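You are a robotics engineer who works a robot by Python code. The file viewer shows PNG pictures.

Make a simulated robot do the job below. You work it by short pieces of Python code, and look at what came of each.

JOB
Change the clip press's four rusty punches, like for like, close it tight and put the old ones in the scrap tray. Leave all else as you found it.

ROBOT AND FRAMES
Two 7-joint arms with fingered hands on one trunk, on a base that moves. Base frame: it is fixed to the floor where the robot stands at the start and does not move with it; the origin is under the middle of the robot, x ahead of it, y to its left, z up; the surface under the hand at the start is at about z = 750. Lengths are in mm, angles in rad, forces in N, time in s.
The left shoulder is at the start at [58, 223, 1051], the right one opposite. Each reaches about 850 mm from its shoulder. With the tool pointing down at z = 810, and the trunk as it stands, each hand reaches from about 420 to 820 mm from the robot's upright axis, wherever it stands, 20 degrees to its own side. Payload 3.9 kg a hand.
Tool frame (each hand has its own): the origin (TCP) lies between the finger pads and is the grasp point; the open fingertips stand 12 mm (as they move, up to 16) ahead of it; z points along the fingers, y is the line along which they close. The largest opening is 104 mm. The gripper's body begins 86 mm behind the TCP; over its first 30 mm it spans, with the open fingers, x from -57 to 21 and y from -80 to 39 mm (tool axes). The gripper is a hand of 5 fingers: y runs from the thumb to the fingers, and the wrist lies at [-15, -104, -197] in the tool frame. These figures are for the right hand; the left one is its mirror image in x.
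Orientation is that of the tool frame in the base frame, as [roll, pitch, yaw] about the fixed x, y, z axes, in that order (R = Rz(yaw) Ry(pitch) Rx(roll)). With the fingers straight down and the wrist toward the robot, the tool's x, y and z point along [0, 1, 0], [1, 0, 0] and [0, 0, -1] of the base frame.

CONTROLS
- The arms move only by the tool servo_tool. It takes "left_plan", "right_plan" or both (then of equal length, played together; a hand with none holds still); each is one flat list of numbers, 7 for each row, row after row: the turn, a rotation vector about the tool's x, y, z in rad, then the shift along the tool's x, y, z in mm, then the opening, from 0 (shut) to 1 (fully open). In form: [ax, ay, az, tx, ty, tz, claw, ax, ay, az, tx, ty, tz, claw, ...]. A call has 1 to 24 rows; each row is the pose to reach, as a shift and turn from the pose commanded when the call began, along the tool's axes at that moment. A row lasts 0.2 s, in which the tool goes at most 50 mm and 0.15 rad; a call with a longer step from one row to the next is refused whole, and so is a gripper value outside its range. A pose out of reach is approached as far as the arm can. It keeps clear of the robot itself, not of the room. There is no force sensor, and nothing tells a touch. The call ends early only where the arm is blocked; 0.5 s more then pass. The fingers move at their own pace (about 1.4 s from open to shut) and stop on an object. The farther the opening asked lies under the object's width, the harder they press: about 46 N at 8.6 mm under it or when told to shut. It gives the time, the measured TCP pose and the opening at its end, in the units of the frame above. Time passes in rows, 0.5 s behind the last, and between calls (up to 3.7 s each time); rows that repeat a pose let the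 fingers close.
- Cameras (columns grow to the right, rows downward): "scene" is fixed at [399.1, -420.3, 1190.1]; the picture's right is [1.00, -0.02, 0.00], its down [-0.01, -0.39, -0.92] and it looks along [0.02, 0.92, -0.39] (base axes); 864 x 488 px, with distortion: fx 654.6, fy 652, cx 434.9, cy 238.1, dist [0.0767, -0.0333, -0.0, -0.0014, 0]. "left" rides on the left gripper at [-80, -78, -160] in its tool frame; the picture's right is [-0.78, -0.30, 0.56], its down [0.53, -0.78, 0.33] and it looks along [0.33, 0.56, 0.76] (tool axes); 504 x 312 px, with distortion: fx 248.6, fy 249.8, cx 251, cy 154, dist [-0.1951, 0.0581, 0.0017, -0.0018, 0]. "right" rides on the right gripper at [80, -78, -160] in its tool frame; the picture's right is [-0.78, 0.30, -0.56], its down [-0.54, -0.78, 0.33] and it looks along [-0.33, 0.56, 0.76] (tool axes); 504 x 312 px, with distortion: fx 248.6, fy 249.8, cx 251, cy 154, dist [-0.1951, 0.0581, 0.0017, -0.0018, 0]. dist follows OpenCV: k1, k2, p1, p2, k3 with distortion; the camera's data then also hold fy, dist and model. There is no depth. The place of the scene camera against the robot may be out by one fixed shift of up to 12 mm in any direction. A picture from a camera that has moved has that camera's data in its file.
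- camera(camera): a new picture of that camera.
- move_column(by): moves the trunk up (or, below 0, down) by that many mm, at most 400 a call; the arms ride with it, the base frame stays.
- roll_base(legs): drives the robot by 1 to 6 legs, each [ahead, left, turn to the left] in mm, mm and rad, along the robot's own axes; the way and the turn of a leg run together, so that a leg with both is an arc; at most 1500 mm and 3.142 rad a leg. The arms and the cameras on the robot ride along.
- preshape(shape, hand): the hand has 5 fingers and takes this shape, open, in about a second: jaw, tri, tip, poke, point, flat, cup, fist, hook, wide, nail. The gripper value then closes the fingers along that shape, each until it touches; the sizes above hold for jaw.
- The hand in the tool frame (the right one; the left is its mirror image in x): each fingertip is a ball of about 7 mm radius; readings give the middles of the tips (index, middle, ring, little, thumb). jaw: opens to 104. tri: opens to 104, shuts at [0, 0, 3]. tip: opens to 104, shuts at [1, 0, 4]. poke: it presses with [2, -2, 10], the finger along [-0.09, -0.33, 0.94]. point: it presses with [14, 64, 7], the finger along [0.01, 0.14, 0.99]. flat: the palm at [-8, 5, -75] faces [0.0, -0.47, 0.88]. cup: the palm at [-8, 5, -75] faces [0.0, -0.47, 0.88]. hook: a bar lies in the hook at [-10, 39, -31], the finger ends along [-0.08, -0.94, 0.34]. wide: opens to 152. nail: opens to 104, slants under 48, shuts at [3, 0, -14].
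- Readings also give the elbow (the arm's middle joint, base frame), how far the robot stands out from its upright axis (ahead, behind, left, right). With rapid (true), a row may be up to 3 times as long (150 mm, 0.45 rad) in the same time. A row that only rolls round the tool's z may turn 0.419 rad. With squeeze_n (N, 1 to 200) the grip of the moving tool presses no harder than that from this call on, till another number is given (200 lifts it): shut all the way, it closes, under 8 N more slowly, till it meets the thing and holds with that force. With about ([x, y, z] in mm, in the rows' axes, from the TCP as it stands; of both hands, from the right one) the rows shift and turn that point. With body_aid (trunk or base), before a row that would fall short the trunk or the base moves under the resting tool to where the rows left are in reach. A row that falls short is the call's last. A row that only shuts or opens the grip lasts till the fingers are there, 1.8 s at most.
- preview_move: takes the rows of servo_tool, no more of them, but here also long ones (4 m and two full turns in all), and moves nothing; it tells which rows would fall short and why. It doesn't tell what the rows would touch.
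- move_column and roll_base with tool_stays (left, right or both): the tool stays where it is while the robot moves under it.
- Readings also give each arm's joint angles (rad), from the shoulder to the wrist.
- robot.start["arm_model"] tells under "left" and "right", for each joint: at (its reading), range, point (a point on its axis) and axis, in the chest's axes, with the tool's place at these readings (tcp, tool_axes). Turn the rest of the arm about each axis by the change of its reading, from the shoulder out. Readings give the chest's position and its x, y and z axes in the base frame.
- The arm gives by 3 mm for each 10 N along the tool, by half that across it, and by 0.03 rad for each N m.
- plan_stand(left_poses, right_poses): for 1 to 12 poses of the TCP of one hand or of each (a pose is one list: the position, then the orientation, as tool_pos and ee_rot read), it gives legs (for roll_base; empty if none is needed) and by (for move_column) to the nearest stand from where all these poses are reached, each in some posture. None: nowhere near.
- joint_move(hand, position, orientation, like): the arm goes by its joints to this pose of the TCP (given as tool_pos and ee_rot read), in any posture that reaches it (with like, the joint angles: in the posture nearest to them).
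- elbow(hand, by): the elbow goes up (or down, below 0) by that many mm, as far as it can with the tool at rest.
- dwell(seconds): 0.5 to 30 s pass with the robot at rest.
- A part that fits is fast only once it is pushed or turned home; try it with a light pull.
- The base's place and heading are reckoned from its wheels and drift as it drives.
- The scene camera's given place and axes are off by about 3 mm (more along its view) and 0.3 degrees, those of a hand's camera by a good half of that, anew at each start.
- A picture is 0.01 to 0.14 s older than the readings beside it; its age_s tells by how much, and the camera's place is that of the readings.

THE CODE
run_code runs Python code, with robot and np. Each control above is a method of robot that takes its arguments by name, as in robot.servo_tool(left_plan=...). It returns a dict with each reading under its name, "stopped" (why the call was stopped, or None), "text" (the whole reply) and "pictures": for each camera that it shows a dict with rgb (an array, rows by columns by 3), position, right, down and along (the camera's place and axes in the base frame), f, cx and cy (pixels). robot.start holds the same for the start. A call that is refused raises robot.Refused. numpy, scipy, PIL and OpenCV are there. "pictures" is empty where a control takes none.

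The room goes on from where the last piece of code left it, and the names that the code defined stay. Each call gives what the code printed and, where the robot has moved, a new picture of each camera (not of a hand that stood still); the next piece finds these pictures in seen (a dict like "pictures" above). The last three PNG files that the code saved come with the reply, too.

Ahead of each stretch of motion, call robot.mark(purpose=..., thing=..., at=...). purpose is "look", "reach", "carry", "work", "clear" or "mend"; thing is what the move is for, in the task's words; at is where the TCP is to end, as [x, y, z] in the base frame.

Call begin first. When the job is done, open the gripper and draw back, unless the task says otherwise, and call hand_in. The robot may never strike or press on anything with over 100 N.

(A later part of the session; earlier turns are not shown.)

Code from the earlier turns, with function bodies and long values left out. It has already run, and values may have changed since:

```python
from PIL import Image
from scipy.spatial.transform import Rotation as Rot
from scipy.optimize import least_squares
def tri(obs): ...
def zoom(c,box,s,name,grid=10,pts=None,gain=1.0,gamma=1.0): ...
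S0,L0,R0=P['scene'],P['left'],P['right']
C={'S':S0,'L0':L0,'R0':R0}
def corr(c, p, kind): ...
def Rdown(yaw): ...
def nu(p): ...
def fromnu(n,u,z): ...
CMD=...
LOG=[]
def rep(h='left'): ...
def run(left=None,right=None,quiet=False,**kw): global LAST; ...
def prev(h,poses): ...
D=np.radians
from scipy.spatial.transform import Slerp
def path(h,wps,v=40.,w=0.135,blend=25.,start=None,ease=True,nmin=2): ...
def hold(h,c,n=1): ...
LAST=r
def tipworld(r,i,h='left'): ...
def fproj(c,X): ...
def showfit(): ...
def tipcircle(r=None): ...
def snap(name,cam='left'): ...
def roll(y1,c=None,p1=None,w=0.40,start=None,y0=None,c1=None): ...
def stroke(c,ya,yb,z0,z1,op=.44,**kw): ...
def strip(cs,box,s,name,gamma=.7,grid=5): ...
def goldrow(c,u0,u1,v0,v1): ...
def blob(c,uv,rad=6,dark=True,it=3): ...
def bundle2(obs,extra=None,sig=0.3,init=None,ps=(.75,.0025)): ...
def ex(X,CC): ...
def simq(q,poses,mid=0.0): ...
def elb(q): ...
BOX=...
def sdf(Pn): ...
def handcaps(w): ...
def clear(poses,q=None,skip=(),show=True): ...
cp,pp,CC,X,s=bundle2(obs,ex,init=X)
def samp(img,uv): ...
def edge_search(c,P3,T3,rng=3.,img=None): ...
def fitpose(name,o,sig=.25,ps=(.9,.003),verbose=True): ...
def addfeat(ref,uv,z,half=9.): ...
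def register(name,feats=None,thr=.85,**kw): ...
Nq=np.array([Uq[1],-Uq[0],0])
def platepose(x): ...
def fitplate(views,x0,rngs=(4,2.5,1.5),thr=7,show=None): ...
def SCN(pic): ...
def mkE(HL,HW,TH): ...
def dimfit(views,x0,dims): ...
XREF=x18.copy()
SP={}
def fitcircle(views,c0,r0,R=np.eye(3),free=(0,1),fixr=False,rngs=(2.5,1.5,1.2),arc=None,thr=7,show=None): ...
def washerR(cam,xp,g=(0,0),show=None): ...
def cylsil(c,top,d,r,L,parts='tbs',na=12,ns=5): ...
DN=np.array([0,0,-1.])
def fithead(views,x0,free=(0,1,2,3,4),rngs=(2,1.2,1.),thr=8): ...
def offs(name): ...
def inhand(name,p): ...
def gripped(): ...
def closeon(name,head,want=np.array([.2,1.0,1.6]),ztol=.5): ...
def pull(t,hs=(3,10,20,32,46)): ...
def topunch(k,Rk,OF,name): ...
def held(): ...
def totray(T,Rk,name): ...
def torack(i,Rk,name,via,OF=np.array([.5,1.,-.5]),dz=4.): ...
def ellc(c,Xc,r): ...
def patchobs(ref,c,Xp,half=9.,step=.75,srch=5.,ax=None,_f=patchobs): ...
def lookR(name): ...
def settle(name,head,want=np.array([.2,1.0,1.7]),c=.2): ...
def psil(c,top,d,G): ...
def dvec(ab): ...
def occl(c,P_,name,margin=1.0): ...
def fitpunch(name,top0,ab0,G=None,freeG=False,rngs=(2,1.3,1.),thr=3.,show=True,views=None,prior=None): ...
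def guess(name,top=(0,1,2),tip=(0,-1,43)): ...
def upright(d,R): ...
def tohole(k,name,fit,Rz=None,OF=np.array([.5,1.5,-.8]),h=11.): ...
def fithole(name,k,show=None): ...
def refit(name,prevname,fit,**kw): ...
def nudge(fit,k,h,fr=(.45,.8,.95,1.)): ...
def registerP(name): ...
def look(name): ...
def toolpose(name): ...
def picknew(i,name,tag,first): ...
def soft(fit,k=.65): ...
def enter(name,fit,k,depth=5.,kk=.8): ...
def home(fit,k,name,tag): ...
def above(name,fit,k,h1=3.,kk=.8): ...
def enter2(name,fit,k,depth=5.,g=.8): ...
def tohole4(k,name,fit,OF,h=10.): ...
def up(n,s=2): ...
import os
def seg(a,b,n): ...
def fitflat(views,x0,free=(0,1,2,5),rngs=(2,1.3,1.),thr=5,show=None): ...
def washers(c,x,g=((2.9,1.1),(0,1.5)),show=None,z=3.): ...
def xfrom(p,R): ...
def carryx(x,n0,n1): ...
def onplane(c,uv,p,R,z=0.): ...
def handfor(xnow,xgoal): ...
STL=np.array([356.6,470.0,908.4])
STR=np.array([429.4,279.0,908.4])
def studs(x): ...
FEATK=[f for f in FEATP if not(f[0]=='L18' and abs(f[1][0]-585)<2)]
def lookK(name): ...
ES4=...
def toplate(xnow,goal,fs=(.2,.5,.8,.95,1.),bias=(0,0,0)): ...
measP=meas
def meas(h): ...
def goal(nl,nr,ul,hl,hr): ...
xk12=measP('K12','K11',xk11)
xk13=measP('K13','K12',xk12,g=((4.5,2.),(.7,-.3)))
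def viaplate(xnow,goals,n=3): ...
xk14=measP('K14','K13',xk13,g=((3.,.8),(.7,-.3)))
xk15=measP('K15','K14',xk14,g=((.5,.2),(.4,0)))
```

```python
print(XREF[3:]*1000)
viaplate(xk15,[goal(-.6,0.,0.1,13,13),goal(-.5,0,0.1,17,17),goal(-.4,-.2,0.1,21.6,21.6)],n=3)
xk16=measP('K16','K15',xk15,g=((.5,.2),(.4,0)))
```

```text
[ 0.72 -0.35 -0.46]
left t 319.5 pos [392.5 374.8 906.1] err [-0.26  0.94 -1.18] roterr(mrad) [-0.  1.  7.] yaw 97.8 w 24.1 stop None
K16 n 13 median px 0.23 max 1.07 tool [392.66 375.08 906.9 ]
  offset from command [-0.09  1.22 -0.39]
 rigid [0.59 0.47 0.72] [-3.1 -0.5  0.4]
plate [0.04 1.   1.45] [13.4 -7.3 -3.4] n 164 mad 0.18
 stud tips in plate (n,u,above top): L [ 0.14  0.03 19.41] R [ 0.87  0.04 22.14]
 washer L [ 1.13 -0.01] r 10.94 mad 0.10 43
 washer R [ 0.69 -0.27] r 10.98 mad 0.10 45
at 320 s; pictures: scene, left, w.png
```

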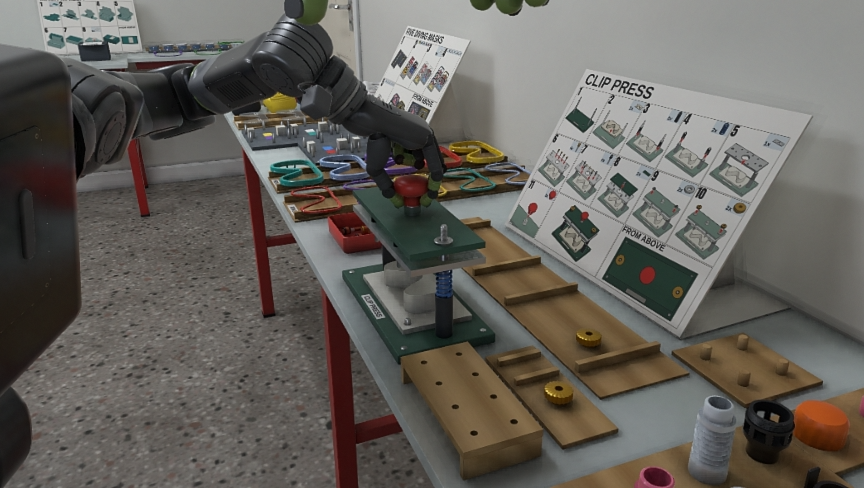

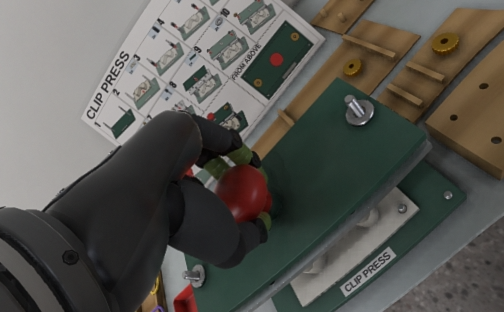

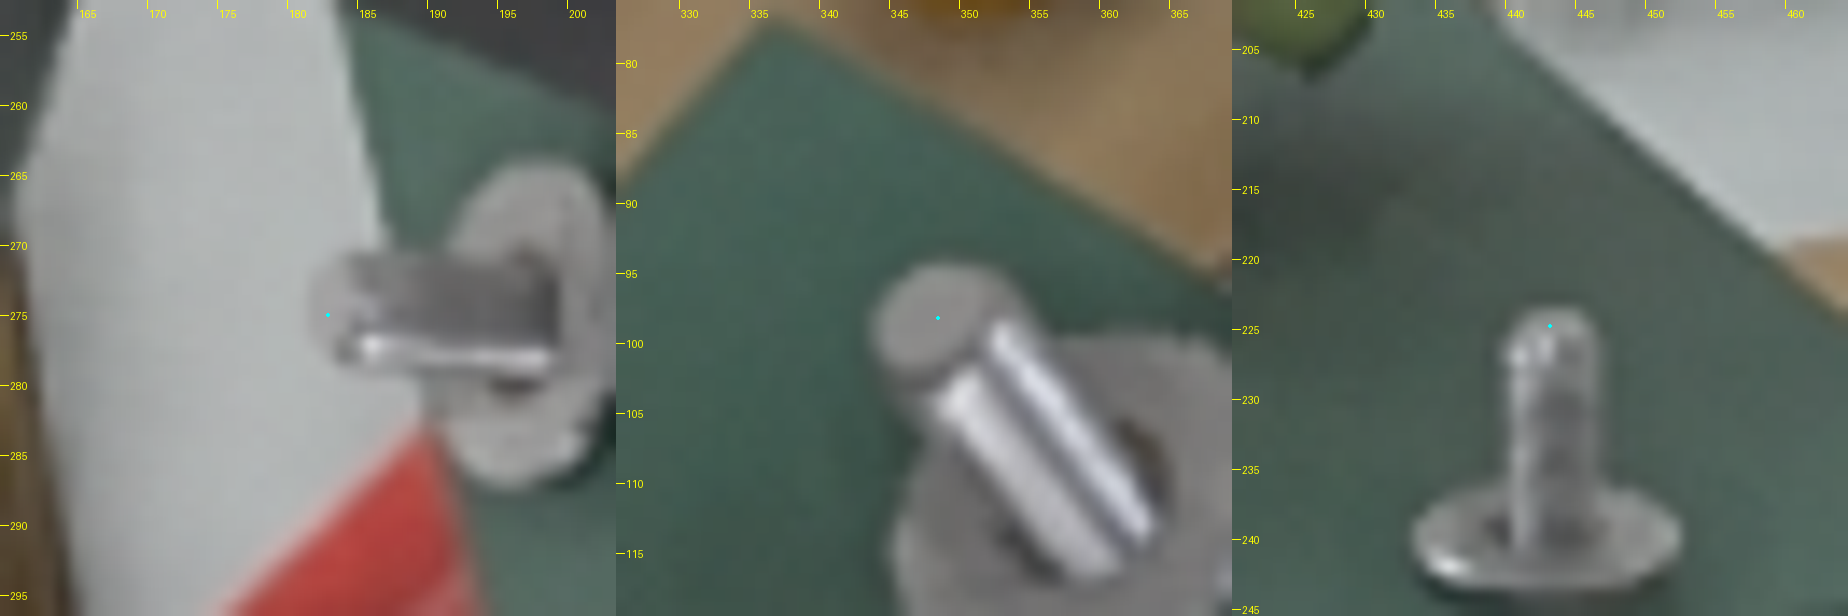

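```python
p,R=handfor(xk16,np.r_[xk16[:2],XREF[2],0,0,xk16[5]]); p0,R0_=CMD['left']; sl=Slerp([0,1],Rot.from_matrix([R0_,R]))
run(left=[(p0+(p-p0)*f,sl(f).as_matrix(),0.) for f in(.5,1.)],quiet=True)
robot.mark(purpose='clear',thing='top plate',at=(p+[0,0,70]).round(1).tolist())
run(left=hold('left',.62))
xk17=measP('K17','K16',xk16,g=((.5,.2),(.4,0)))
print('XREF',XREF[:3])
```

```text
left t 321.9 pos [393.8 374.6 906. ] err [ 1.    0.44 -0.27] roterr(mrad) [-4. -3.  4.] yaw 97.6 w 62.7 stop None
K17 n 15 median px 0.24 max 1.21 tool [392.75 374.91 906.06]
  offset from command [-0.04  0.75 -0.21]
 rigid [-0.08  0.59  0.63] [ 2.4  0.4 -4.9]
plate [0.35 0.6  0.97] [ 3.6 -4.7 -4.4] n 151 mad 0.16
 stud tips in plate (n,u,above top): L [-0.31  0.23 20.89] R [ 0.61  0.23 21.61]
 washer L [0.35 0.16] r 10.95 mad 0.11 42
 washer R [ 0.78 -0.44] r 10.99 mad 0.14 46
XREF [0.43 0.61 0.43]
at 322 s; pictures: scene, left, w.png
```

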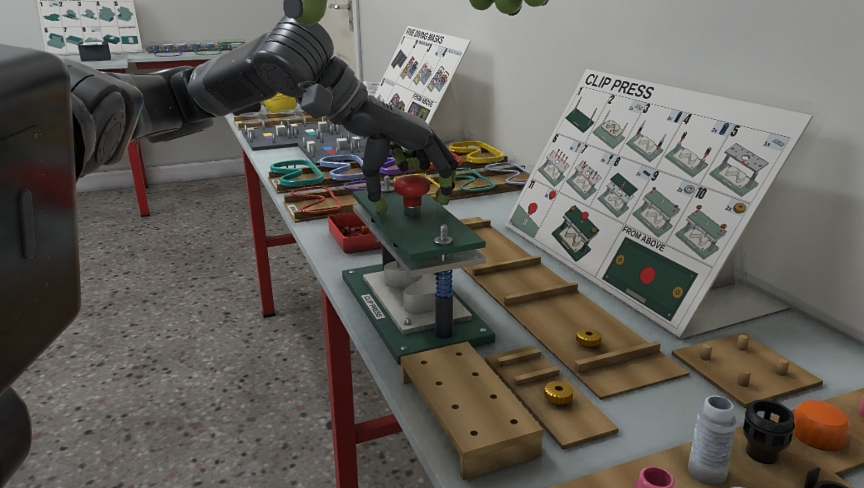

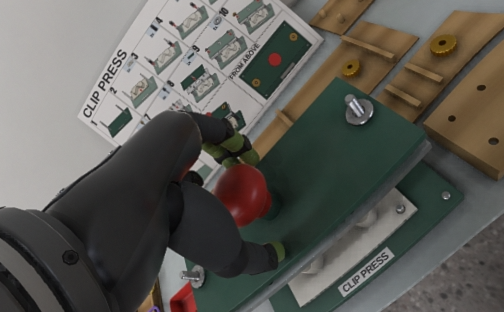

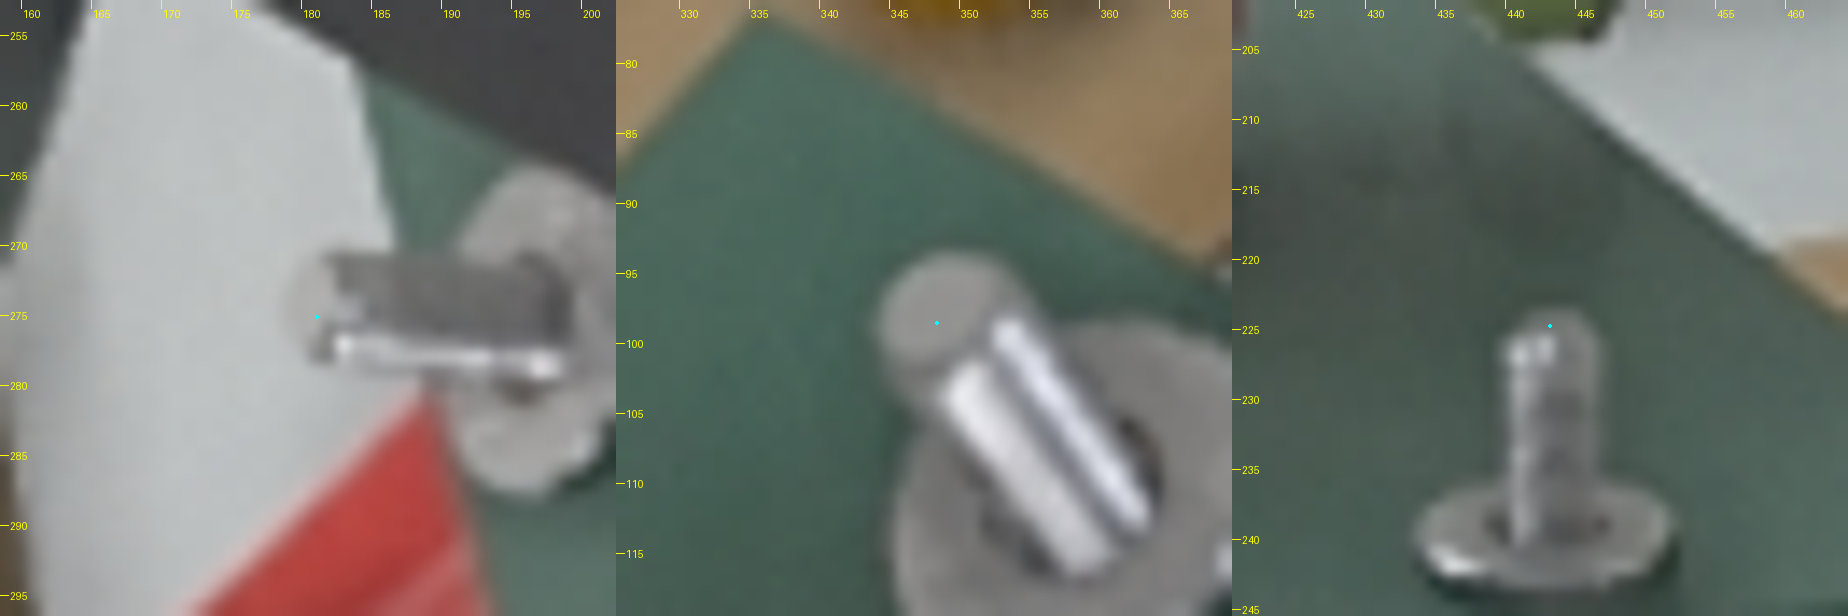

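```python
for i,l in enumerate(LOG[:24]):
    p,R=l['cmd']['left']; f=np.array(l['left_fingertips'])[[0,1,4]]
    print(i,round(l['time_s'],1),p.round(1),'yaw %.0f'%np.degrees(np.arctan2(R[1,0],R[0,0])),np.array(l['left_tool_pos']),f.tolist())
BOX['plates']=((454,88,859),(548,326,887)); BOX['knob']=((478,184,887),(525,231,935)); BOX.pop('tplate',None)
sc=SCN(SP['K17']); zoom(sc,(530,320,620,415),12,'c.png',gamma=.7)
```

```text
0 5.1 [356.5 471.9 951. ] yaw -10 [355.6 469.4 951. ] [[-8.0, 36.2, 4.6], [8.7, 36.4, 4.4], [-0.6, -37.3, 3.1]]
1 6.6 [356.5 471.9 923. ] yaw 15 [355.8 469.1 924.4] [[-8.0, 36.2, 4.6], [8.7, 36.4, 4.4], [-0.6, -37.3, 3.1]]
2 9.3 [357.1 468.9 903.5] yaw 15 [356.9 470.5 901.7] [[-9.8, 17.1, 3.8], [9.4, 16.8, 3.1], [0.9, -19.3, 3.6]]
3 12.2 [356.7 469.9 903.5] yaw -155 [355.8 470.4 903.1] [[-8.2, 17.0, 2.4], [10.8, 12.6, 1.9], [-6.1, -18.0, 3.2]]
4 20.4 [357.  470.  906.8] yaw -145 [356.6 468.9 905.4] [[-8.5, 16.5, 2.7], [9.2, 16.6, 3.7], [1.2, -19.6, 2.7]]
5 28.6 [357.  470.  908.5] yaw -145 [357.6 470.6 907.8] [[-9.0, 15.8, 3.5], [9.1, 15.7, 3.5], [1.9, -20.5, 3.2]]
6 36.9 [357.  470.  908.7] yaw -145 [356.  471.5 906.9] [[-11.0, 14.9, 4.2], [9.2, 15.9, 3.4], [-0.2, -19.8, 2.2]]
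7 45.0 [357.  470.  909.6] yaw -145 [356.5 470.8 908.8] [[-8.9, 15.0, 4.0], [9.2, 15.9, 3.4], [0.9, -19.9, 2.7]]
8 53.3 [357.  470.  910.4] yaw -145 [357.  470.3 908.9] [[-8.8, 16.2, 4.5], [9.2, 15.9, 3.4], [0.9, -19.9, 2.7]]
9 61.9 [357.  470.  911.7] yaw -128 [357.1 469.  908.7] [[-8.5, 16.6, 2.7], [9.7, 15.8, 3.7], [0.3, -19.3, 3.6]]
10 62.6 [357.  470.  911.9] yaw -120 [357.1 469.4 912.2] [[-9.2, 17.9, 3.5], [10.1, 15.7, 4.5], [-0.8, -19.0, 3.6]]
11 68.8 [543.8 154.8 798. ] yaw 80 [545.5 155.7 798.4] [[-9.0, 18.4, 2.7], [9.8, 17.2, 4.6], [-1.5, -18.7, 2.4]]
12 70.5 [543.8 154.8 767.9] yaw 80 [543.4 153.9 769.1] [[-8.8, 17.8, 2.6], [9.8, 17.2, 4.6], [0.0, -17.4, 2.2]]
13 72.5 [543.8 154.8 767.9] yaw 80 [544.2 155.4 767.5] [[-10.0, 28.0, 4.2], [9.6, 28.7, 3.9], [0.0, -28.7, 2.8]]
14 77.8 [429.4 279.  904. ] yaw -25 [432.3 278.6 903.6] [[-11.1, 16.4, 3.5], [4.2, 18.3, 4.1], [0.7, -18.4, 2.4]]
15 80.7 [428.8 278.8 904.8] yaw -168 [429.2 278.  903.1] [[-13.8, 14.6, 4.3], [9.4, 15.7, 2.0], [3.1, -17.2, 2.2]]
16 89.4 [428.8 278.8 906.3] yaw -168 [429.3 280.6 906. ] [[-8.2, 16.3, 2.8], [7.2, 17.4, 3.2], [1.2, -20.2, 2.2]]
17 97.4 [428.8 278.8 907.4] yaw -168 [427.9 280.2 907.1] [[-9.5, 16.0, 4.0], [7.6, 15.9, 4.2], [0.9, -19.4, 2.8]]
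18 105.5 [428.8 278.8 908.3] yaw -168 [431.5 279.5 907.4] [[-8.3, 15.8, 4.4], [9.7, 16.7, 3.9], [1.2, -19.2, 3.2]]
19 113.6 [428.8 278.8 909.2] yaw -168 [429.3 280.  909.7] [[-8.9, 15.3, 3.4], [9.0, 16.8, 2.6], [2.4, -20.1, 2.7]]
20 121.9 [428.8 278.8 912.1] yaw -168 [429.2 280.  909.6] [[-10.5, 15.7, 4.1], [9.2, 16.6, 4.0], [-0.4, -19.9, 3.4]]
21 130.2 [428.8 278.8 912.9] yaw -168 [429.7 279.7 913.2] [[-8.5, 16.9, 5.3], [9.0, 15.9, 3.5], [-0.2, -19.7, 3.3]]
22 134.7 [605.4 264.4 766.3] yaw 90 [604.3 265.5 767.7] [[-9.8, 14.9, 4.1], [9.0, 15.9, 3.5], [1.1, -19.4, 3.2]]
23 136.5 [605.4 264.4 766.3] yaw 90 [606.1 266.4 766.4] [[-9.2, 30.5, 4.0], [7.7, 30.6, 4.7], [-0.1, -31.1, 3.2]]
at 322 s; pictures: c.png
```

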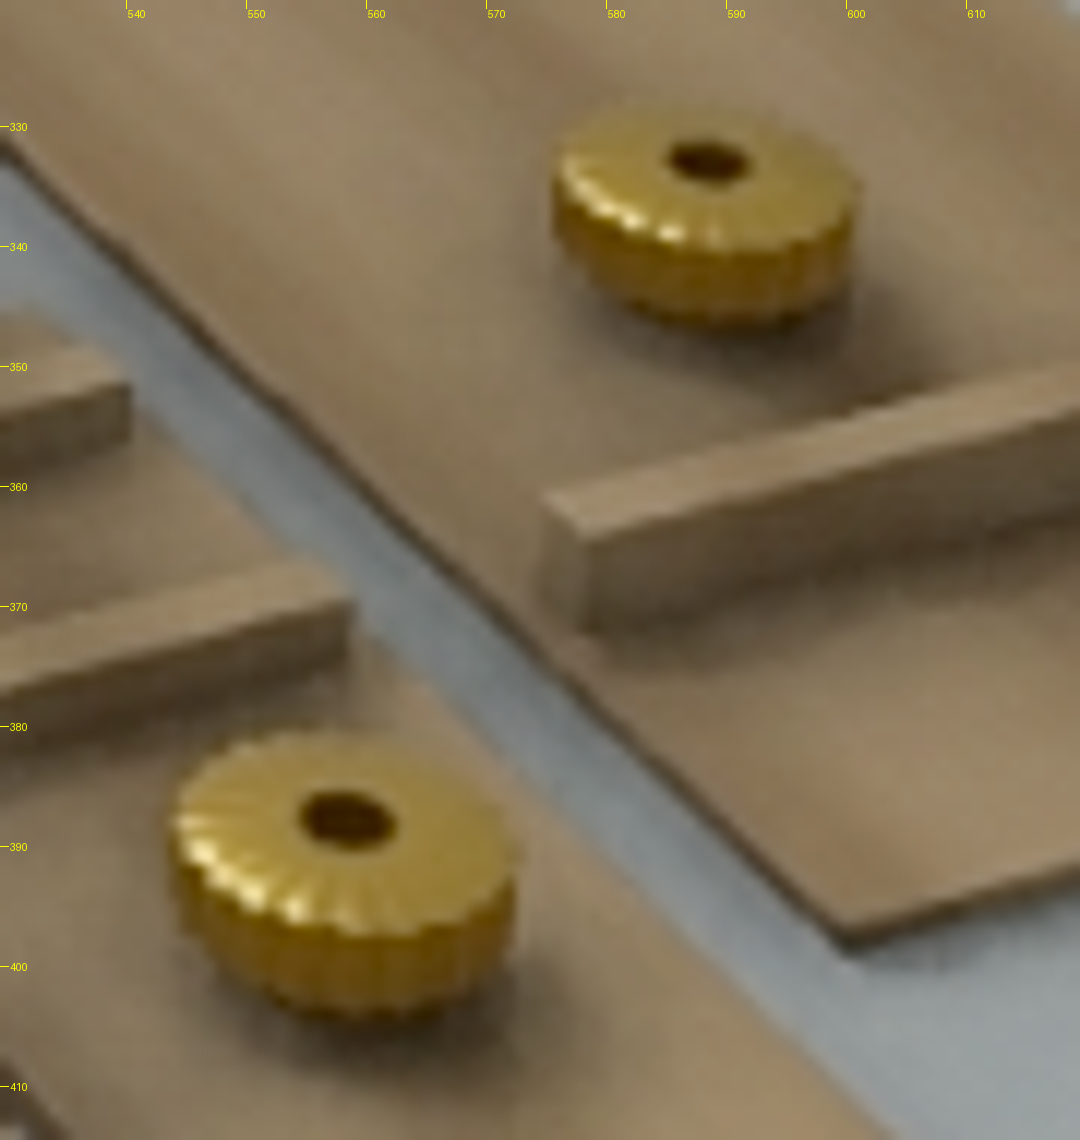

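```python
Y90=Rdown(D(90)); p0,R0_=CMD['left']; p0=p0.copy()
nR=np.array(X['nutRput'],float); nL=np.array(X['nutLput'],float); print(nR,nL)
sc=SCN(SP['K17'])
for nm,n_ in (('R',nR),('L',nL)):
    x_,m,n=fitcircle([CC['K17'],CC['K12'],sc],n_,4.2,free=(0,1,2),rngs=(2,1.2,.8)); print(nm,x_,m,n)
t=nR+[-.6,-1.0,-1.0+.8]+[0,0,2]
robot.mark(purpose='reach',thing='right thumb nut',at=t.round(1).tolist())
ps=path('left',[(p0+[0,0,42],None,.62),(p0+[4,-2,72],None,.6),(t+[-45,25,150],Y90,.44),(t+[0,0,50],Y90,.44),(t,Y90,.44)],blend=35,v=38); ps+=[ps[-1]]
print([nu(p).round(0).tolist() for p,_,_ in ps]); clear(ps,skip=('knob',)); clear(ps[2:])
```

```text
[604.33 265.79 769.46] [544.98 154.17 771.4 ]
R [604.66 265.85 769.25   3.84] 0.05336910205797618 144
L [545.02 153.97 771.28   4.01] 0.058341159720689637 144
[[501.0, 207.0, 924.0], [503.0, 206.0, 960.0], [520.0, 187.0, 971.0], [543.0, 161.0, 960.0], [566.0, 136.0, 950.0], [589.0, 110.0, 939.0], [611.0, 85.0, 927.0], [630.0, 63.0, 905.0], [641.0, 50.0, 874.0], [652.0, 37.0, 842.0], [658.0, 29.0, 807.0], [659.0, 29.0, 782.0], [659.0, 29.0, 771.0], [659.0, 29.0, 771.0]]
rows 14 q_end [-1.02  2.4   0.74  1.67  1.08 -0.62  1.27] elbow [ 295.  436. 1129.] max ik err 0.0 [(('adapt', 'plates'), 32, 12), (('thumb', 'plates'), 33, 0), (('fore', 'plates'), 38, 12), (('index', 'plates'), 38, 0), (('fore', 'studR'), 41, 12)]
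rows 12 q_end [-1.02  2.4   0.72  1.67  1.08 -0.62  1.28] elbow [ 295.  434. 1131.] max ik err 0.0 [(('thumb', 'knob'), 25, 1), (('adapt', 'plates'), 32, 10), (('fore', 'plates'), 38, 10), (('fore', 'studR'), 41, 10), (('fore', 'knob'), 43, 11)]
at 322 s; pictures: none, as the robot has not moved
```

```python
nR=np.array([604.6,265.85,769.3]); nL=np.array([545.0,154.0,771.3])
run(left=ps)
snap('M1'); CC['M1']=corr(C['M1'],cp['left'],0); c=CC['M1']
def nutinhand(name,n0):
    c=CC[name]; x_,m,n=fitcircle([c],n0,4.0,free=(0,1),fixr=True,rngs=(3.5,2,1.2,.8)); tp,tR=toolpose(name); e=tR.T@(x_[:3]-tp); print('nut in tool',e,'mad %.2f'%m,n,'tool-cmd',tp-CMD['left'][0]); return e
e=nutinhand('M1',nR)
zoom(c,(215,150,315,250),8,'b.png',gamma=.7,pts=fproj(c,nR))
```

```text
left t 324.9 pos [604.  264.9 772.3] err [0.27 0.11 1.04] roterr(mrad) [-5.  4.  2.] yaw 90.1 w 46.9 stop None
nut in tool [1.17 2.   2.2 ] mad 0.22 48 tool-cmd [-0.58  0.06  0.25]
at 325 s; pictures: scene, left, b.png
```

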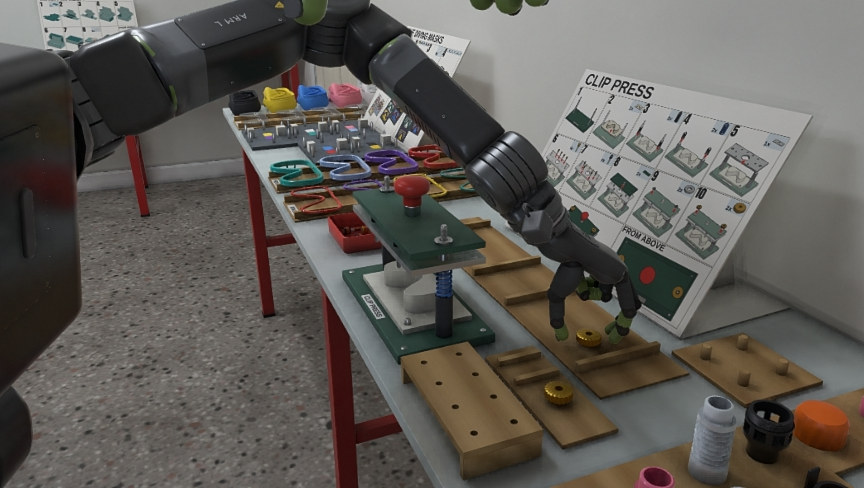

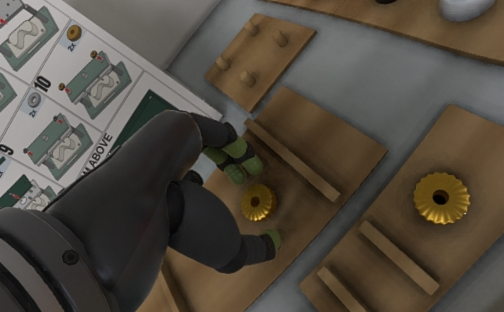

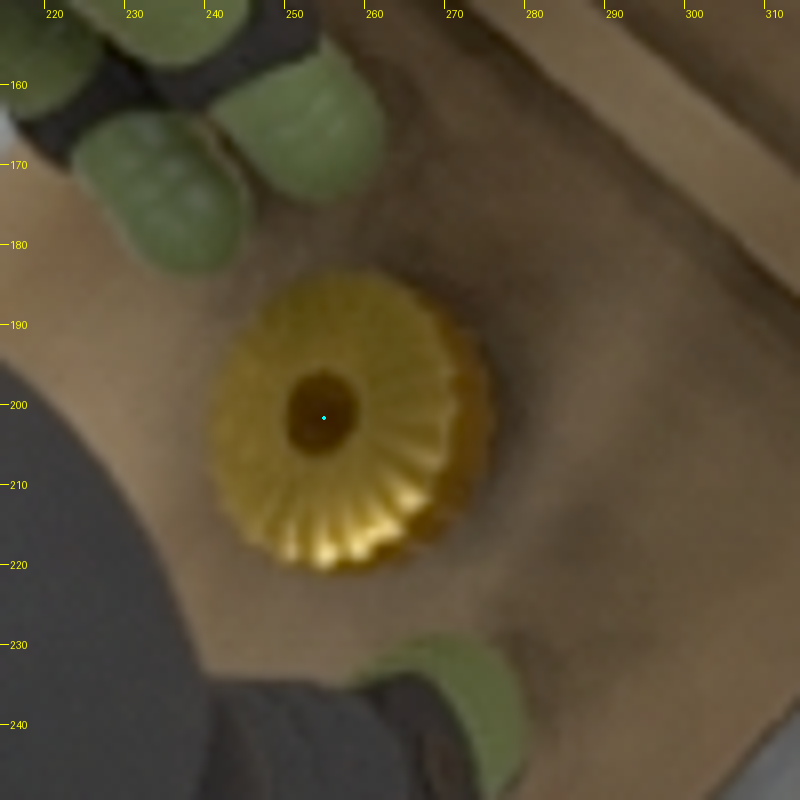

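```python
def nutgrip(e,tag,want=np.array([0,-.2,-2.0])):
    p0,R=CMD['left']; t=p0+R@(e-want)
    run(left=[(p0+(t-p0)*f,R,.44) for f in(.45,.85,1.)]+[(t,R,0.)],squeeze_n=20); print(np.array(LAST['left_fingertips'])[[0,1,4]].tolist(),tipcircle()[:2]); return t
t=nutgrip(e,'M2')
snap('M2'); CC['M2']=corr(C['M2'],cp['left'],0); e2=nutinhand('M2',nR)
zoom(CC['M2'],(215,150,315,250),8,'b.png',gamma=.7)
```

```text
left t 327.5 pos [606.4 266.9 767.4] err [0.47 0.95 0.34] roterr(mrad) [-5.  4.  2.] yaw 90.1 w 23.2 stop None
Traceback (most recent call last):
  File "code135", line 4, in <module>
    t=nutgrip(e,'M2')
  File "code135", line 3, in nutgrip
    run(left=[(p0+(t-p0)*f,R,.44) for f in(.45,.85,1.)]+[(t,R,0.)],squeeze_n=20); print(np.array(LAST['left_fingertips'])[[0,1,4]].tolist(),tipcircle()[:2]); return t
                                                                                                                                            ~~~~~~~~~^^
  File "code14", line 9, in tipcircle
    c=np.linalg.solve(A,b); p,R=meas('left',r); return c,np.linalg.norm(t[0,:2]-c),p+R@np.r_[c,t[:,2].mean()]
                                ~~~~^^^^^^^^^^
TypeError: meas() takes 1 positional argument but 2 were given
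at 328 s; pictures: scene, left
```

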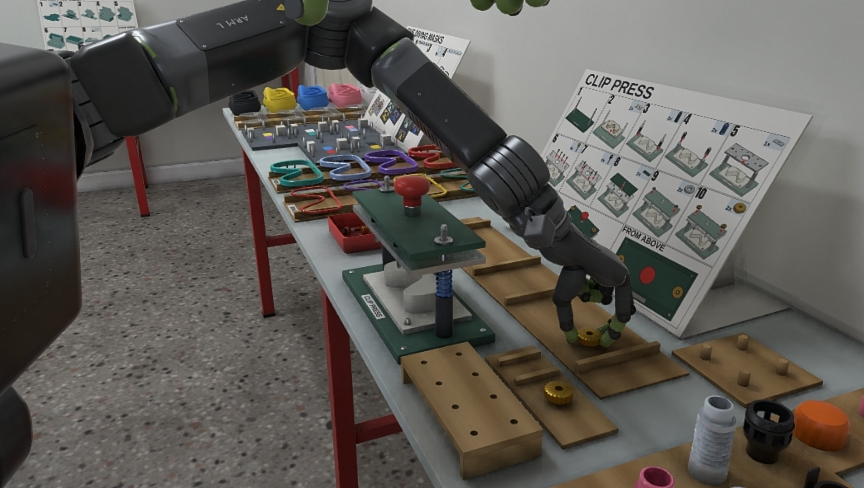

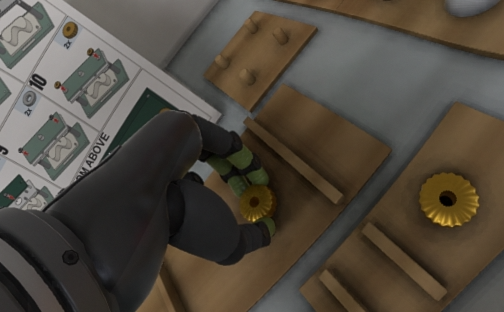

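```python
def meas(h,r=None):
    r=LAST if r is None else r
    return np.array(r[h+'_tool_pos'],float),Rot.from_euler('xyz',r[h+'_ee_rot']).as_matrix()
t=CMD['left'][0].copy(); print(np.array(LAST['left_fingertips'])[[0,1,4]].tolist(),tipcircle()[:2])
snap('M2'); CC['M2']=corr(C['M2'],cp['left'],0); e2=nutinhand('M2',nR); SP['M2']=robot.camera(camera='scene')['pictures']['scene']
zoom(CC['M2'],(215,150,315,250),8,'b.png',gamma=.7); zoom(SCN(SP['M2']),(555,310,625,360),14,'c.png',gamma=.7)
```

```text
[[-9.2, 17.4, 4.1], [9.3, 16.4, 3.3], [1.1, -20.2, 3.0]] (array([-0.89, -0.54]), np.float64(19.765649470854616))
nut in tool [ 0.02  0.34 -1.88] mad 0.23 48 tool-cmd [0.95 1.24 0.36]
at 328 s; pictures: b.png, c.png
```

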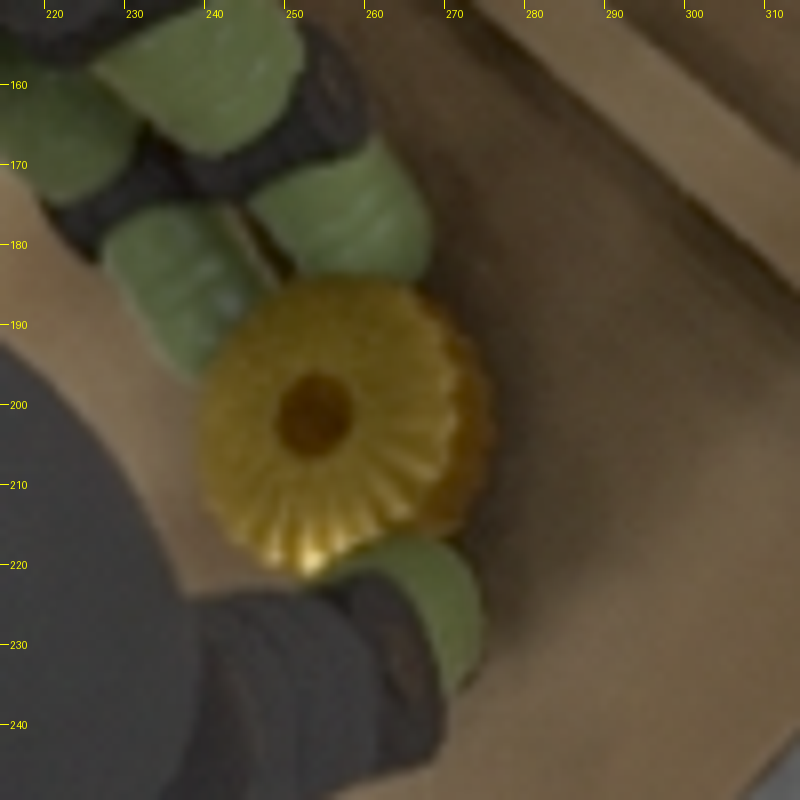

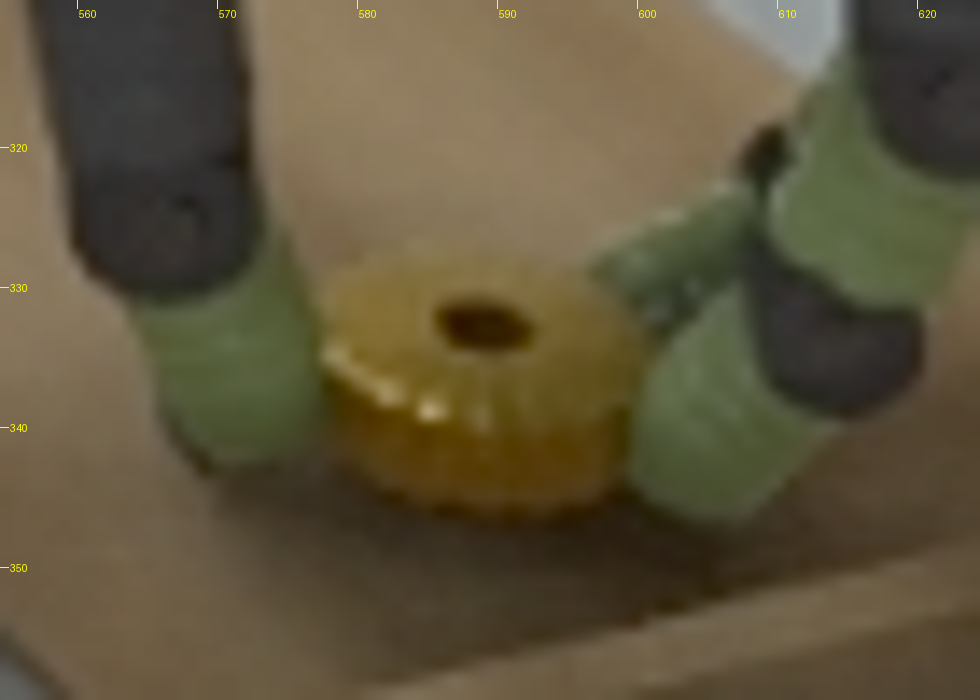

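```python
def tostud(ST,name,e2,via,OF=np.array([0.,1.3,-.5]),gap=5.):
    p0,R=CMD['left']; t=np.r_[ST[:2],ST[2]+15+gap]-R@e2-OF
    robot.mark(purpose='carry',thing=name,at=(t-[0,0,19]).round(1).tolist())
    ps=path('left',[(p0+[0,0,45],None,0.)]+via+[(t+[0,0,26],None,0.),(t+[0,0,6],None,0.),(t,None,0.)],blend=35,v=36); ps+=[ps[-1]]*2
    print([nu(p).round(0).tolist() for p,_,_ in ps]); clear(ps); return ps
def fitnut(name,g,show=True):
    c,sc=CC[name],SCN(SP[name]); x_,m,n=fitcircle([c,sc],g,3.9,free=(0,1,2),fixr=True,rngs=(3,2,1.2,.8)); tp,tR=toolpose(name)
    print('nut top',x_[:3],'mad %.2f'%m,n,'in tool',tR.T@(x_[:3]-tp))
    if show:
        ims=[]; th=np.linspace(0,2*np.pi,16); ring=np.c_[np.cos(th),np.sin(th),0*th]
        for cam,hw in ((c,36),(sc,30)):
            u=fproj(cam,x_[:3]-[0,0,10])[0].astype(int); zoom(cam,(u[0]-hw,u[1]-hw,u[0]+hw,u[1]+hw),360//hw,'_t.png',gamma=.7,grid=5,pts=fproj(cam,x_[:3]+3.9*ring)); ims.append(Image.open('_t.png').copy())
        os.remove('_t.png'); W=Image.new('RGB',(1440,720)); [W.paste(im,(720*i,0)) for i,im in enumerate(ims)]; W.save('n.png')
    return x_[:3]
ps=tostud(STR,'right thumb nut',e2,[(fromnu(600,62,935),None,0.)])
run(left=ps); print(np.array(LAST['left_fingertips'])[[0,1,4]].tolist())
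FEATK=[f for f in FEATK if np.linalg.norm(f[1][:2]-nR[:2])>5]
c,sc=lookK('M3'); tp,tR=toolpose('M3'); n3=fitnut('M3',tp+tR@e2); print('nut-stud',n3-STR)
```

```text
[[661.0, 29.0, 783.0], [658.0, 31.0, 816.0], [645.0, 38.0, 845.0], [630.0, 46.0, 874.0], [616.0, 53.0, 902.0], [597.0, 63.0, 928.0], [570.0, 75.0, 940.0], [540.0, 87.0, 946.0], [510.0, 100.0, 951.0], [500.0, 104.0, 937.0], [500.0, 104.0, 927.0], [500.0, 104.0, 927.0], [500.0, 104.0, 927.0]]
rows 13 q_end [-0.37  1.92  0.71  2.33  1.31 -1.13  1.11] elbow [ 134.  527. 1149.] max ik err 0.0 [(('index', 'studR'), 18, 10), (('thumb', 'studR'), 26, 10), (('index', 'plates'), 36, 10), (('index2', 'studR'), 40, 10), (('mid', 'studR'), 41, 10)]
left t 330.9 pos [429.2 278.4 926.4] err [ 0.14  0.72 -0.62] roterr(mrad) [-5.  4.  2.] yaw 90.1 w 22.2 stop None
[[-9.2, 17.4, 4.1], [9.3, 16.4, 3.3], [-0.7, -20.1, 2.3]]
M3 n 7 median px 0.07 max 0.42 tool [429.5  277.87 927.19]
  offset from command [0.44 0.18 0.18]
nut top [429.75 277.55 928.97] mad 0.13 91 in tool [-0.33  0.25 -1.77]
nut-stud [ 0.35 -1.45 20.57]
at 331 s; pictures: scene, left, n.png
```

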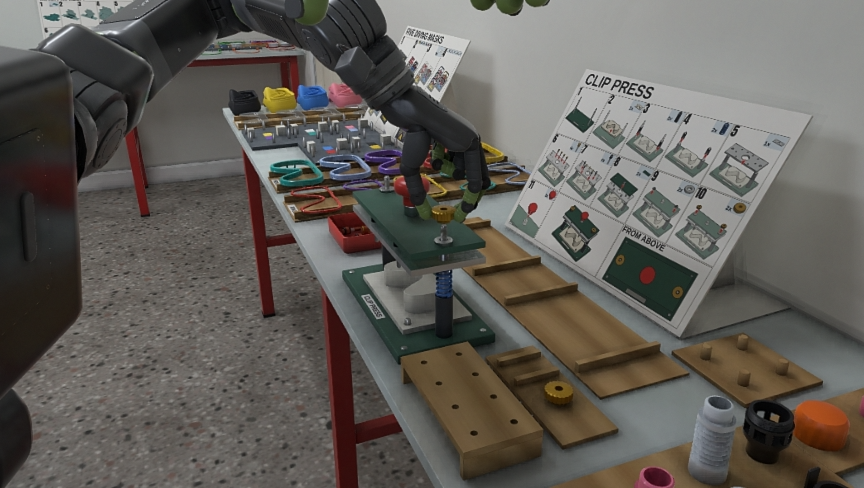

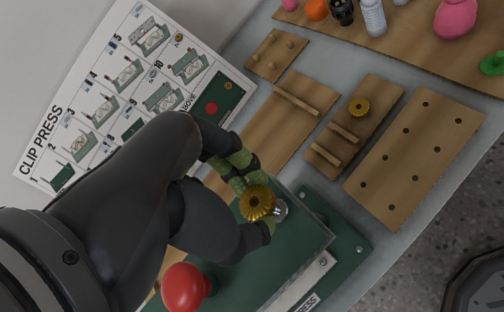

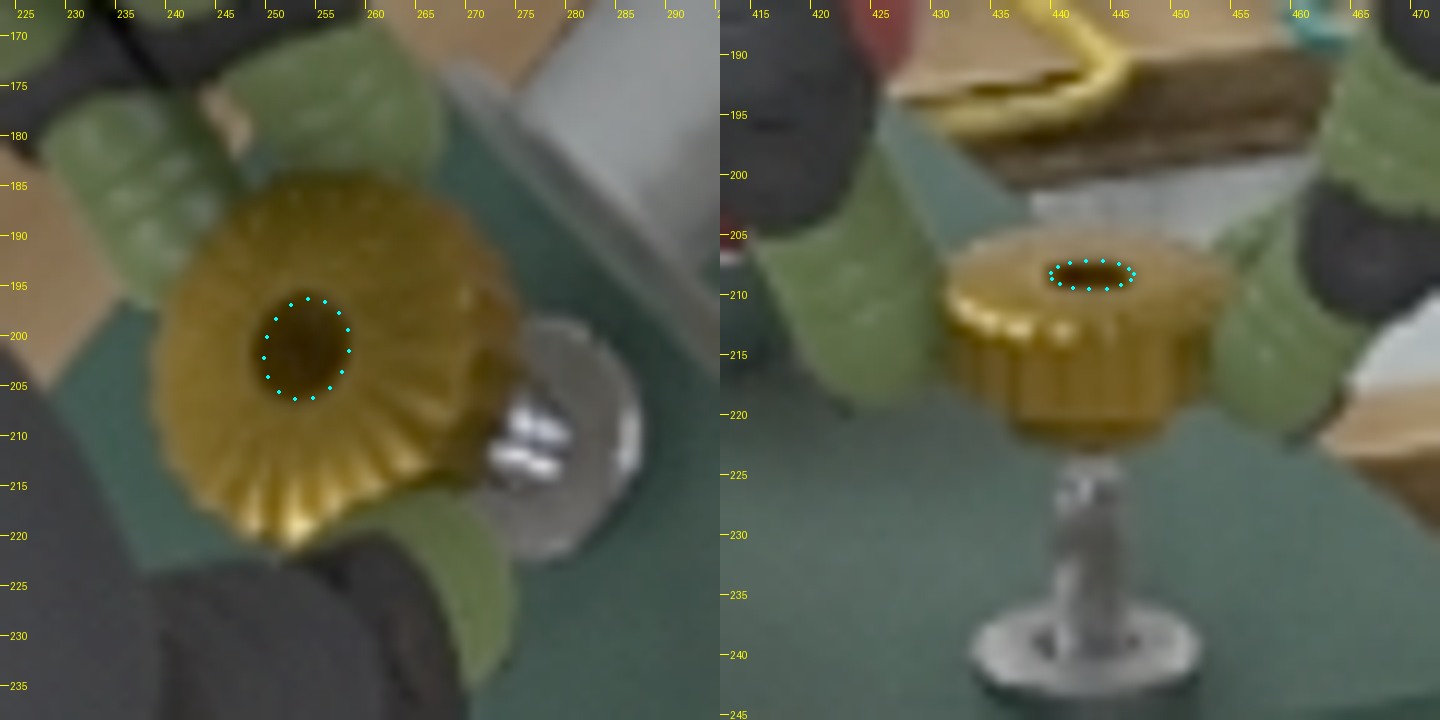

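```python
def fitstud(views,c0,z0=905.5,L=9,r=4.):
    x=np.r_[c0[:2],r]
    for rng in (1.5,1.,.8):
        D_=[]
        for c in views:
            P_,T_=cylsil(c,np.r_[x[:2],z0],DN,x[2],L,parts='s',ns=8); uv,n,g=edge_search(c,P_,T_,rng); k=g>6; D_.append((c,k,uv[k],n[k]))
        f=lambda y: np.concatenate([((fproj(c,cylsil(c,np.r_[y[:2],z0],DN,y[2],L,parts='s',ns=8)[0][k])-uv)*n).sum(1) for c,k,uv,n in D_])
        s_=least_squares(f,x,loss='cauchy',f_scale=.25); x=s_.x
    return x.round(2),round(np.median(np.abs(s_.fun)),2),len(s_.fun)
scK=SCN(SP['M1'])
print('R',fitstud([CC[n] for n in ['K16','K17','N3d','N3g','N4d','N4f','N2f']]+[scK]*3,STR),STR)
print('L',fitstud([CC[n] for n in ['K16','K17']]+[scK]*2,STL),STL)
for n in ['K17','M3']:
    print(n,fitcircle([CC[n]],np.r_[STR[:2],889.9],11.,fixr=True,rngs=(2,1.2,.8),arc=None))
print(fitcircle([CC['K17'],scK],np.r_[STL[:2],889.9],11.,free=(0,1,2),fixr=True,rngs=(2,1.2,.8)))
```

```text
Traceback (most recent call last):
  File "code138", line 10, in <module>
    scK=SCN(SP['M1'])
            ~~^^^^^^
KeyError: 'M1'
at 331 s; pictures: none, as the robot has not moved
```

```python
scK=SCN(SP['M2'])
print('R',fitstud([CC[n] for n in ['K16','K17','N3d','N3g','N4d','N4f','N2f']]+[scK]*3,STR),STR)
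print('L',fitstud([CC[n] for n in ['K16','K17']]+[scK]*2,STL),STL)
for n in ['K17','M3']:
    print(n,fitcircle([CC[n]],np.r_[STR[:2],889.9],11.,fixr=True,rngs=(2,1.2,.8),arc=None))
print(fitcircle([CC['K17'],scK],np.r_[STL[:2],889.9],11.,free=(0,1,2),fixr=True,rngs=(2,1.2,.8)))
ES5=ES4[:3]+[seg([-46.9,113,0],[-46.9,-113,0],36)]+ES4[4:6]
xnow=fitflat([(scK,ES5)],XREF,free=(0,1,5),rngs=(1.5,1.))
xold=fitflat([(SCN(S0) if 'rgb' in S0 else SCN(S0['scene']),ES5)],XREF,free=(0,1,5),rngs=(1.5,1.))
```

```text
R (array([429.93, 279.56,   3.72]), np.float64(0.22), 133) [429.4 279.  908.4]
L (array([357.18, 467.68,   3.49]), np.float64(0.1), 30) [356.6 470.  908.4]
K17 (array([429.75, 278.53, 889.9 ,  11.  ]), np.float64(0.13470389601216876), 46)
M3 (array([429.7 , 279.13, 889.9 ,  11.  ]), np.float64(0.18843937281516027), 33)
(array([357.18, 470.36, 890.38,  11.  ]), np.float64(0.21807129852818974), 90)
plate [0.41 1.21 0.43] [ 0.7 -0.3 -3.7] n 84 mad 0.09
plate [0.18 0.49 0.43] [ 0.7 -0.3  0.1] n 82 mad 0.08
at 331 s; pictures: none, as the robot has not moved
```

```python
STR2=np.array([429.7,279.3,908.4])
robot.mark(purpose='work',thing='right thumb nut',at=[429.,278.5,903.])
p0,R=CMD['left']; d=np.r_[(STR2-n3)[:2]*.75,-3.6]
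run(left=[(p0+d*np.array([a,a,b]),R,0.) for a,b in((.6,.3),(1,.7),(1,1))])
c,sc=lookK('M4'); tp,tR=toolpose('M4'); n4=fitnut('M4',tp+tR@e2); print('nut-stud',n4-STR2)
```

```text
left t 331.7 pos [430.7 281.1 923.4] err [ 1.68  2.1  -0.02] roterr(mrad) [-5.  4.  2.] yaw 90.1 w 22.2 stop None
M4 n 7 median px 0.14 max 0.55 tool [429.6  280.29 923.96]
  offset from command [0.58 1.29 0.55]
nut top [429.88 279.81 926.03] mad 0.18 92 in tool [-0.49  0.27 -2.07]
nut-stud [ 0.18  0.51 17.63]
at 332 s; pictures: scene, left, n.png
```

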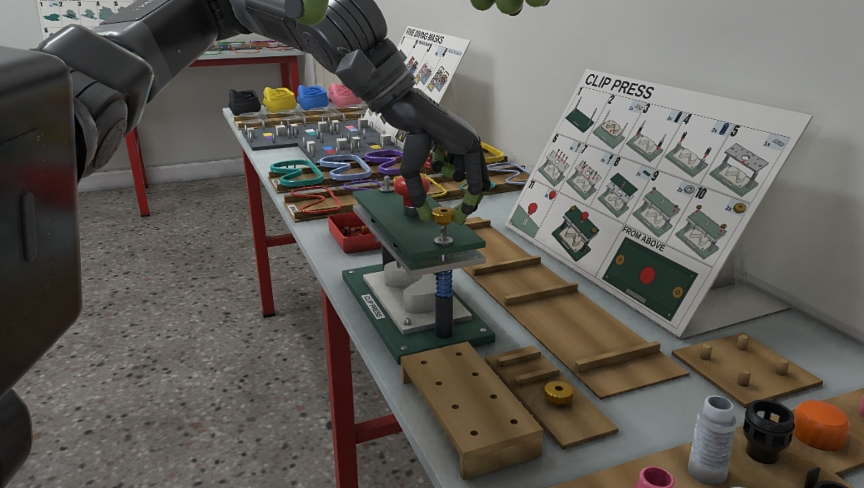

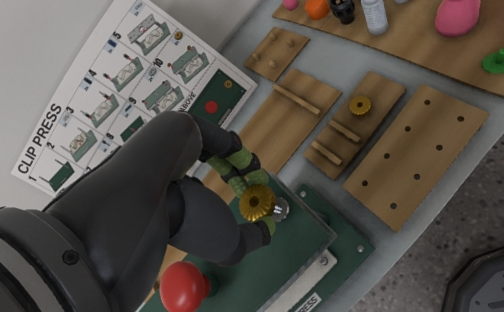

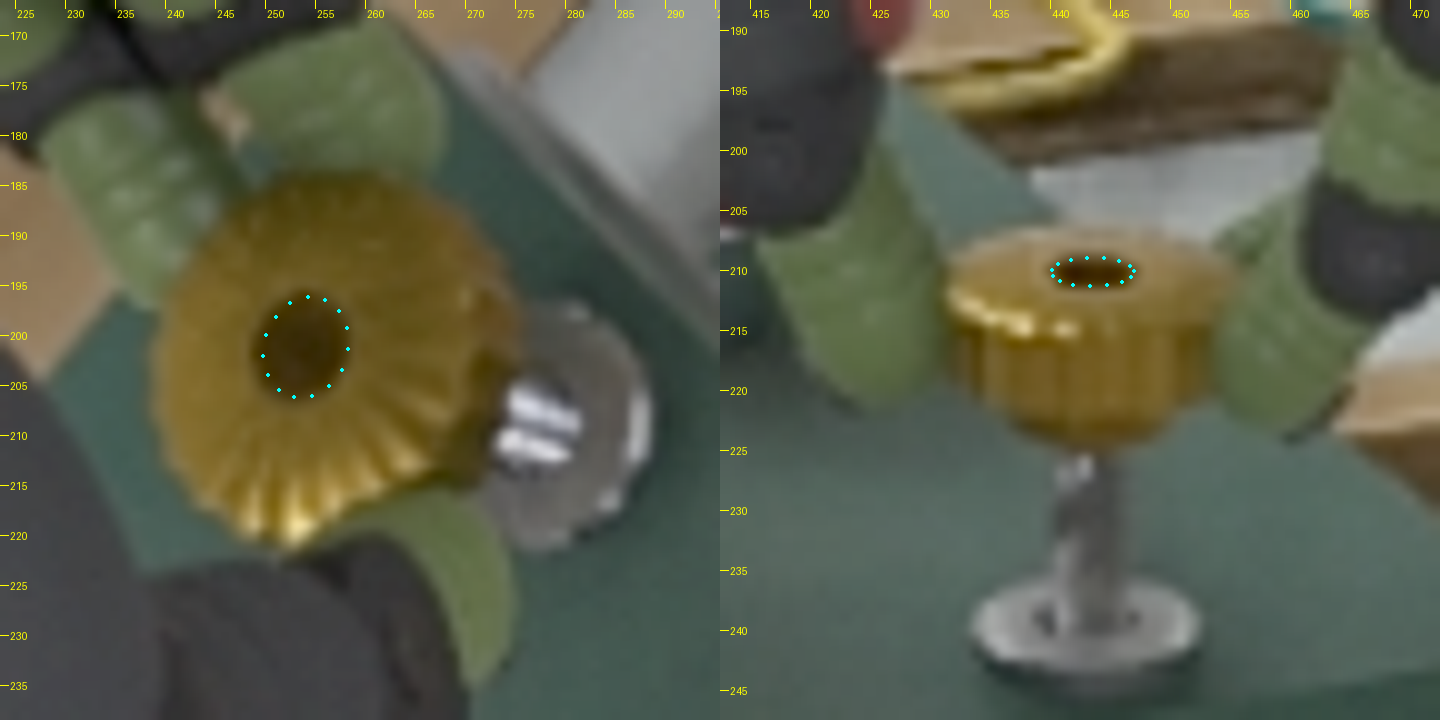

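```python
p0,R=CMD['left']; p0=p0.copy(); d=np.r_[(STR2-n4)[:2]*.8,0]
run(left=[(p0+d*a+[0,0,-z],R,0.) for a,z in((.8,1),(1,2.5),(1,4.2),(1,6.2),(1,8))])
c,sc=lookK('M5'); tp,tR=toolpose('M5'); n5=fitnut('M5',tp+tR@e2); print('nut-stud',n5-STR2)
if n5[2]<919.3:
    p0=CMD['left'][0].copy(); dz=n5[2]-909.2
    run(left=[(p0+[0,0,-dz*f],R,0.) for f in(.2,.5,.75,.92,1.)])
    c,sc=lookK('M6'); tp,tR=toolpose('M6'); n6=fitnut('M6',tp+tR@e2); print('nut-stud',n6-STR2, CMD['left'][0])
```

```text
left t 333.0 pos [430.3 279.  914.6] err [ 1.42  0.41 -0.82] roterr(mrad) [-5.  4.  2.] yaw 90.1 w 22.4 stop None
M5 n 7 median px 0.17 max 0.42 tool [429.8  279.53 914.71]
  offset from command [ 0.92  0.94 -0.7 ]
nut top [429.87 278.98 917.02] mad 0.09 93 in tool [-0.56  0.07 -2.3 ]
nut-stud [ 0.17 -0.32  8.62]
left t 334.5 pos [429.5 279.7 907.5] err [ 0.62  1.11 -0.1 ] roterr(mrad) [-5.  3.  4.] yaw 90.2 w 21.9 stop None
M6 n 7 median px 0.24 max 0.48 tool [429.72 279.54 908.32]
  offset from command [0.84 0.94 0.72]
nut top [429.75 278.93 910.67] mad 0.16 88 in tool [-0.63  0.03 -2.35]
nut-stud [ 0.05 -0.37  2.27] [428.88 278.59 907.6 ]
at 335 s; pictures: scene, left, n.png
```

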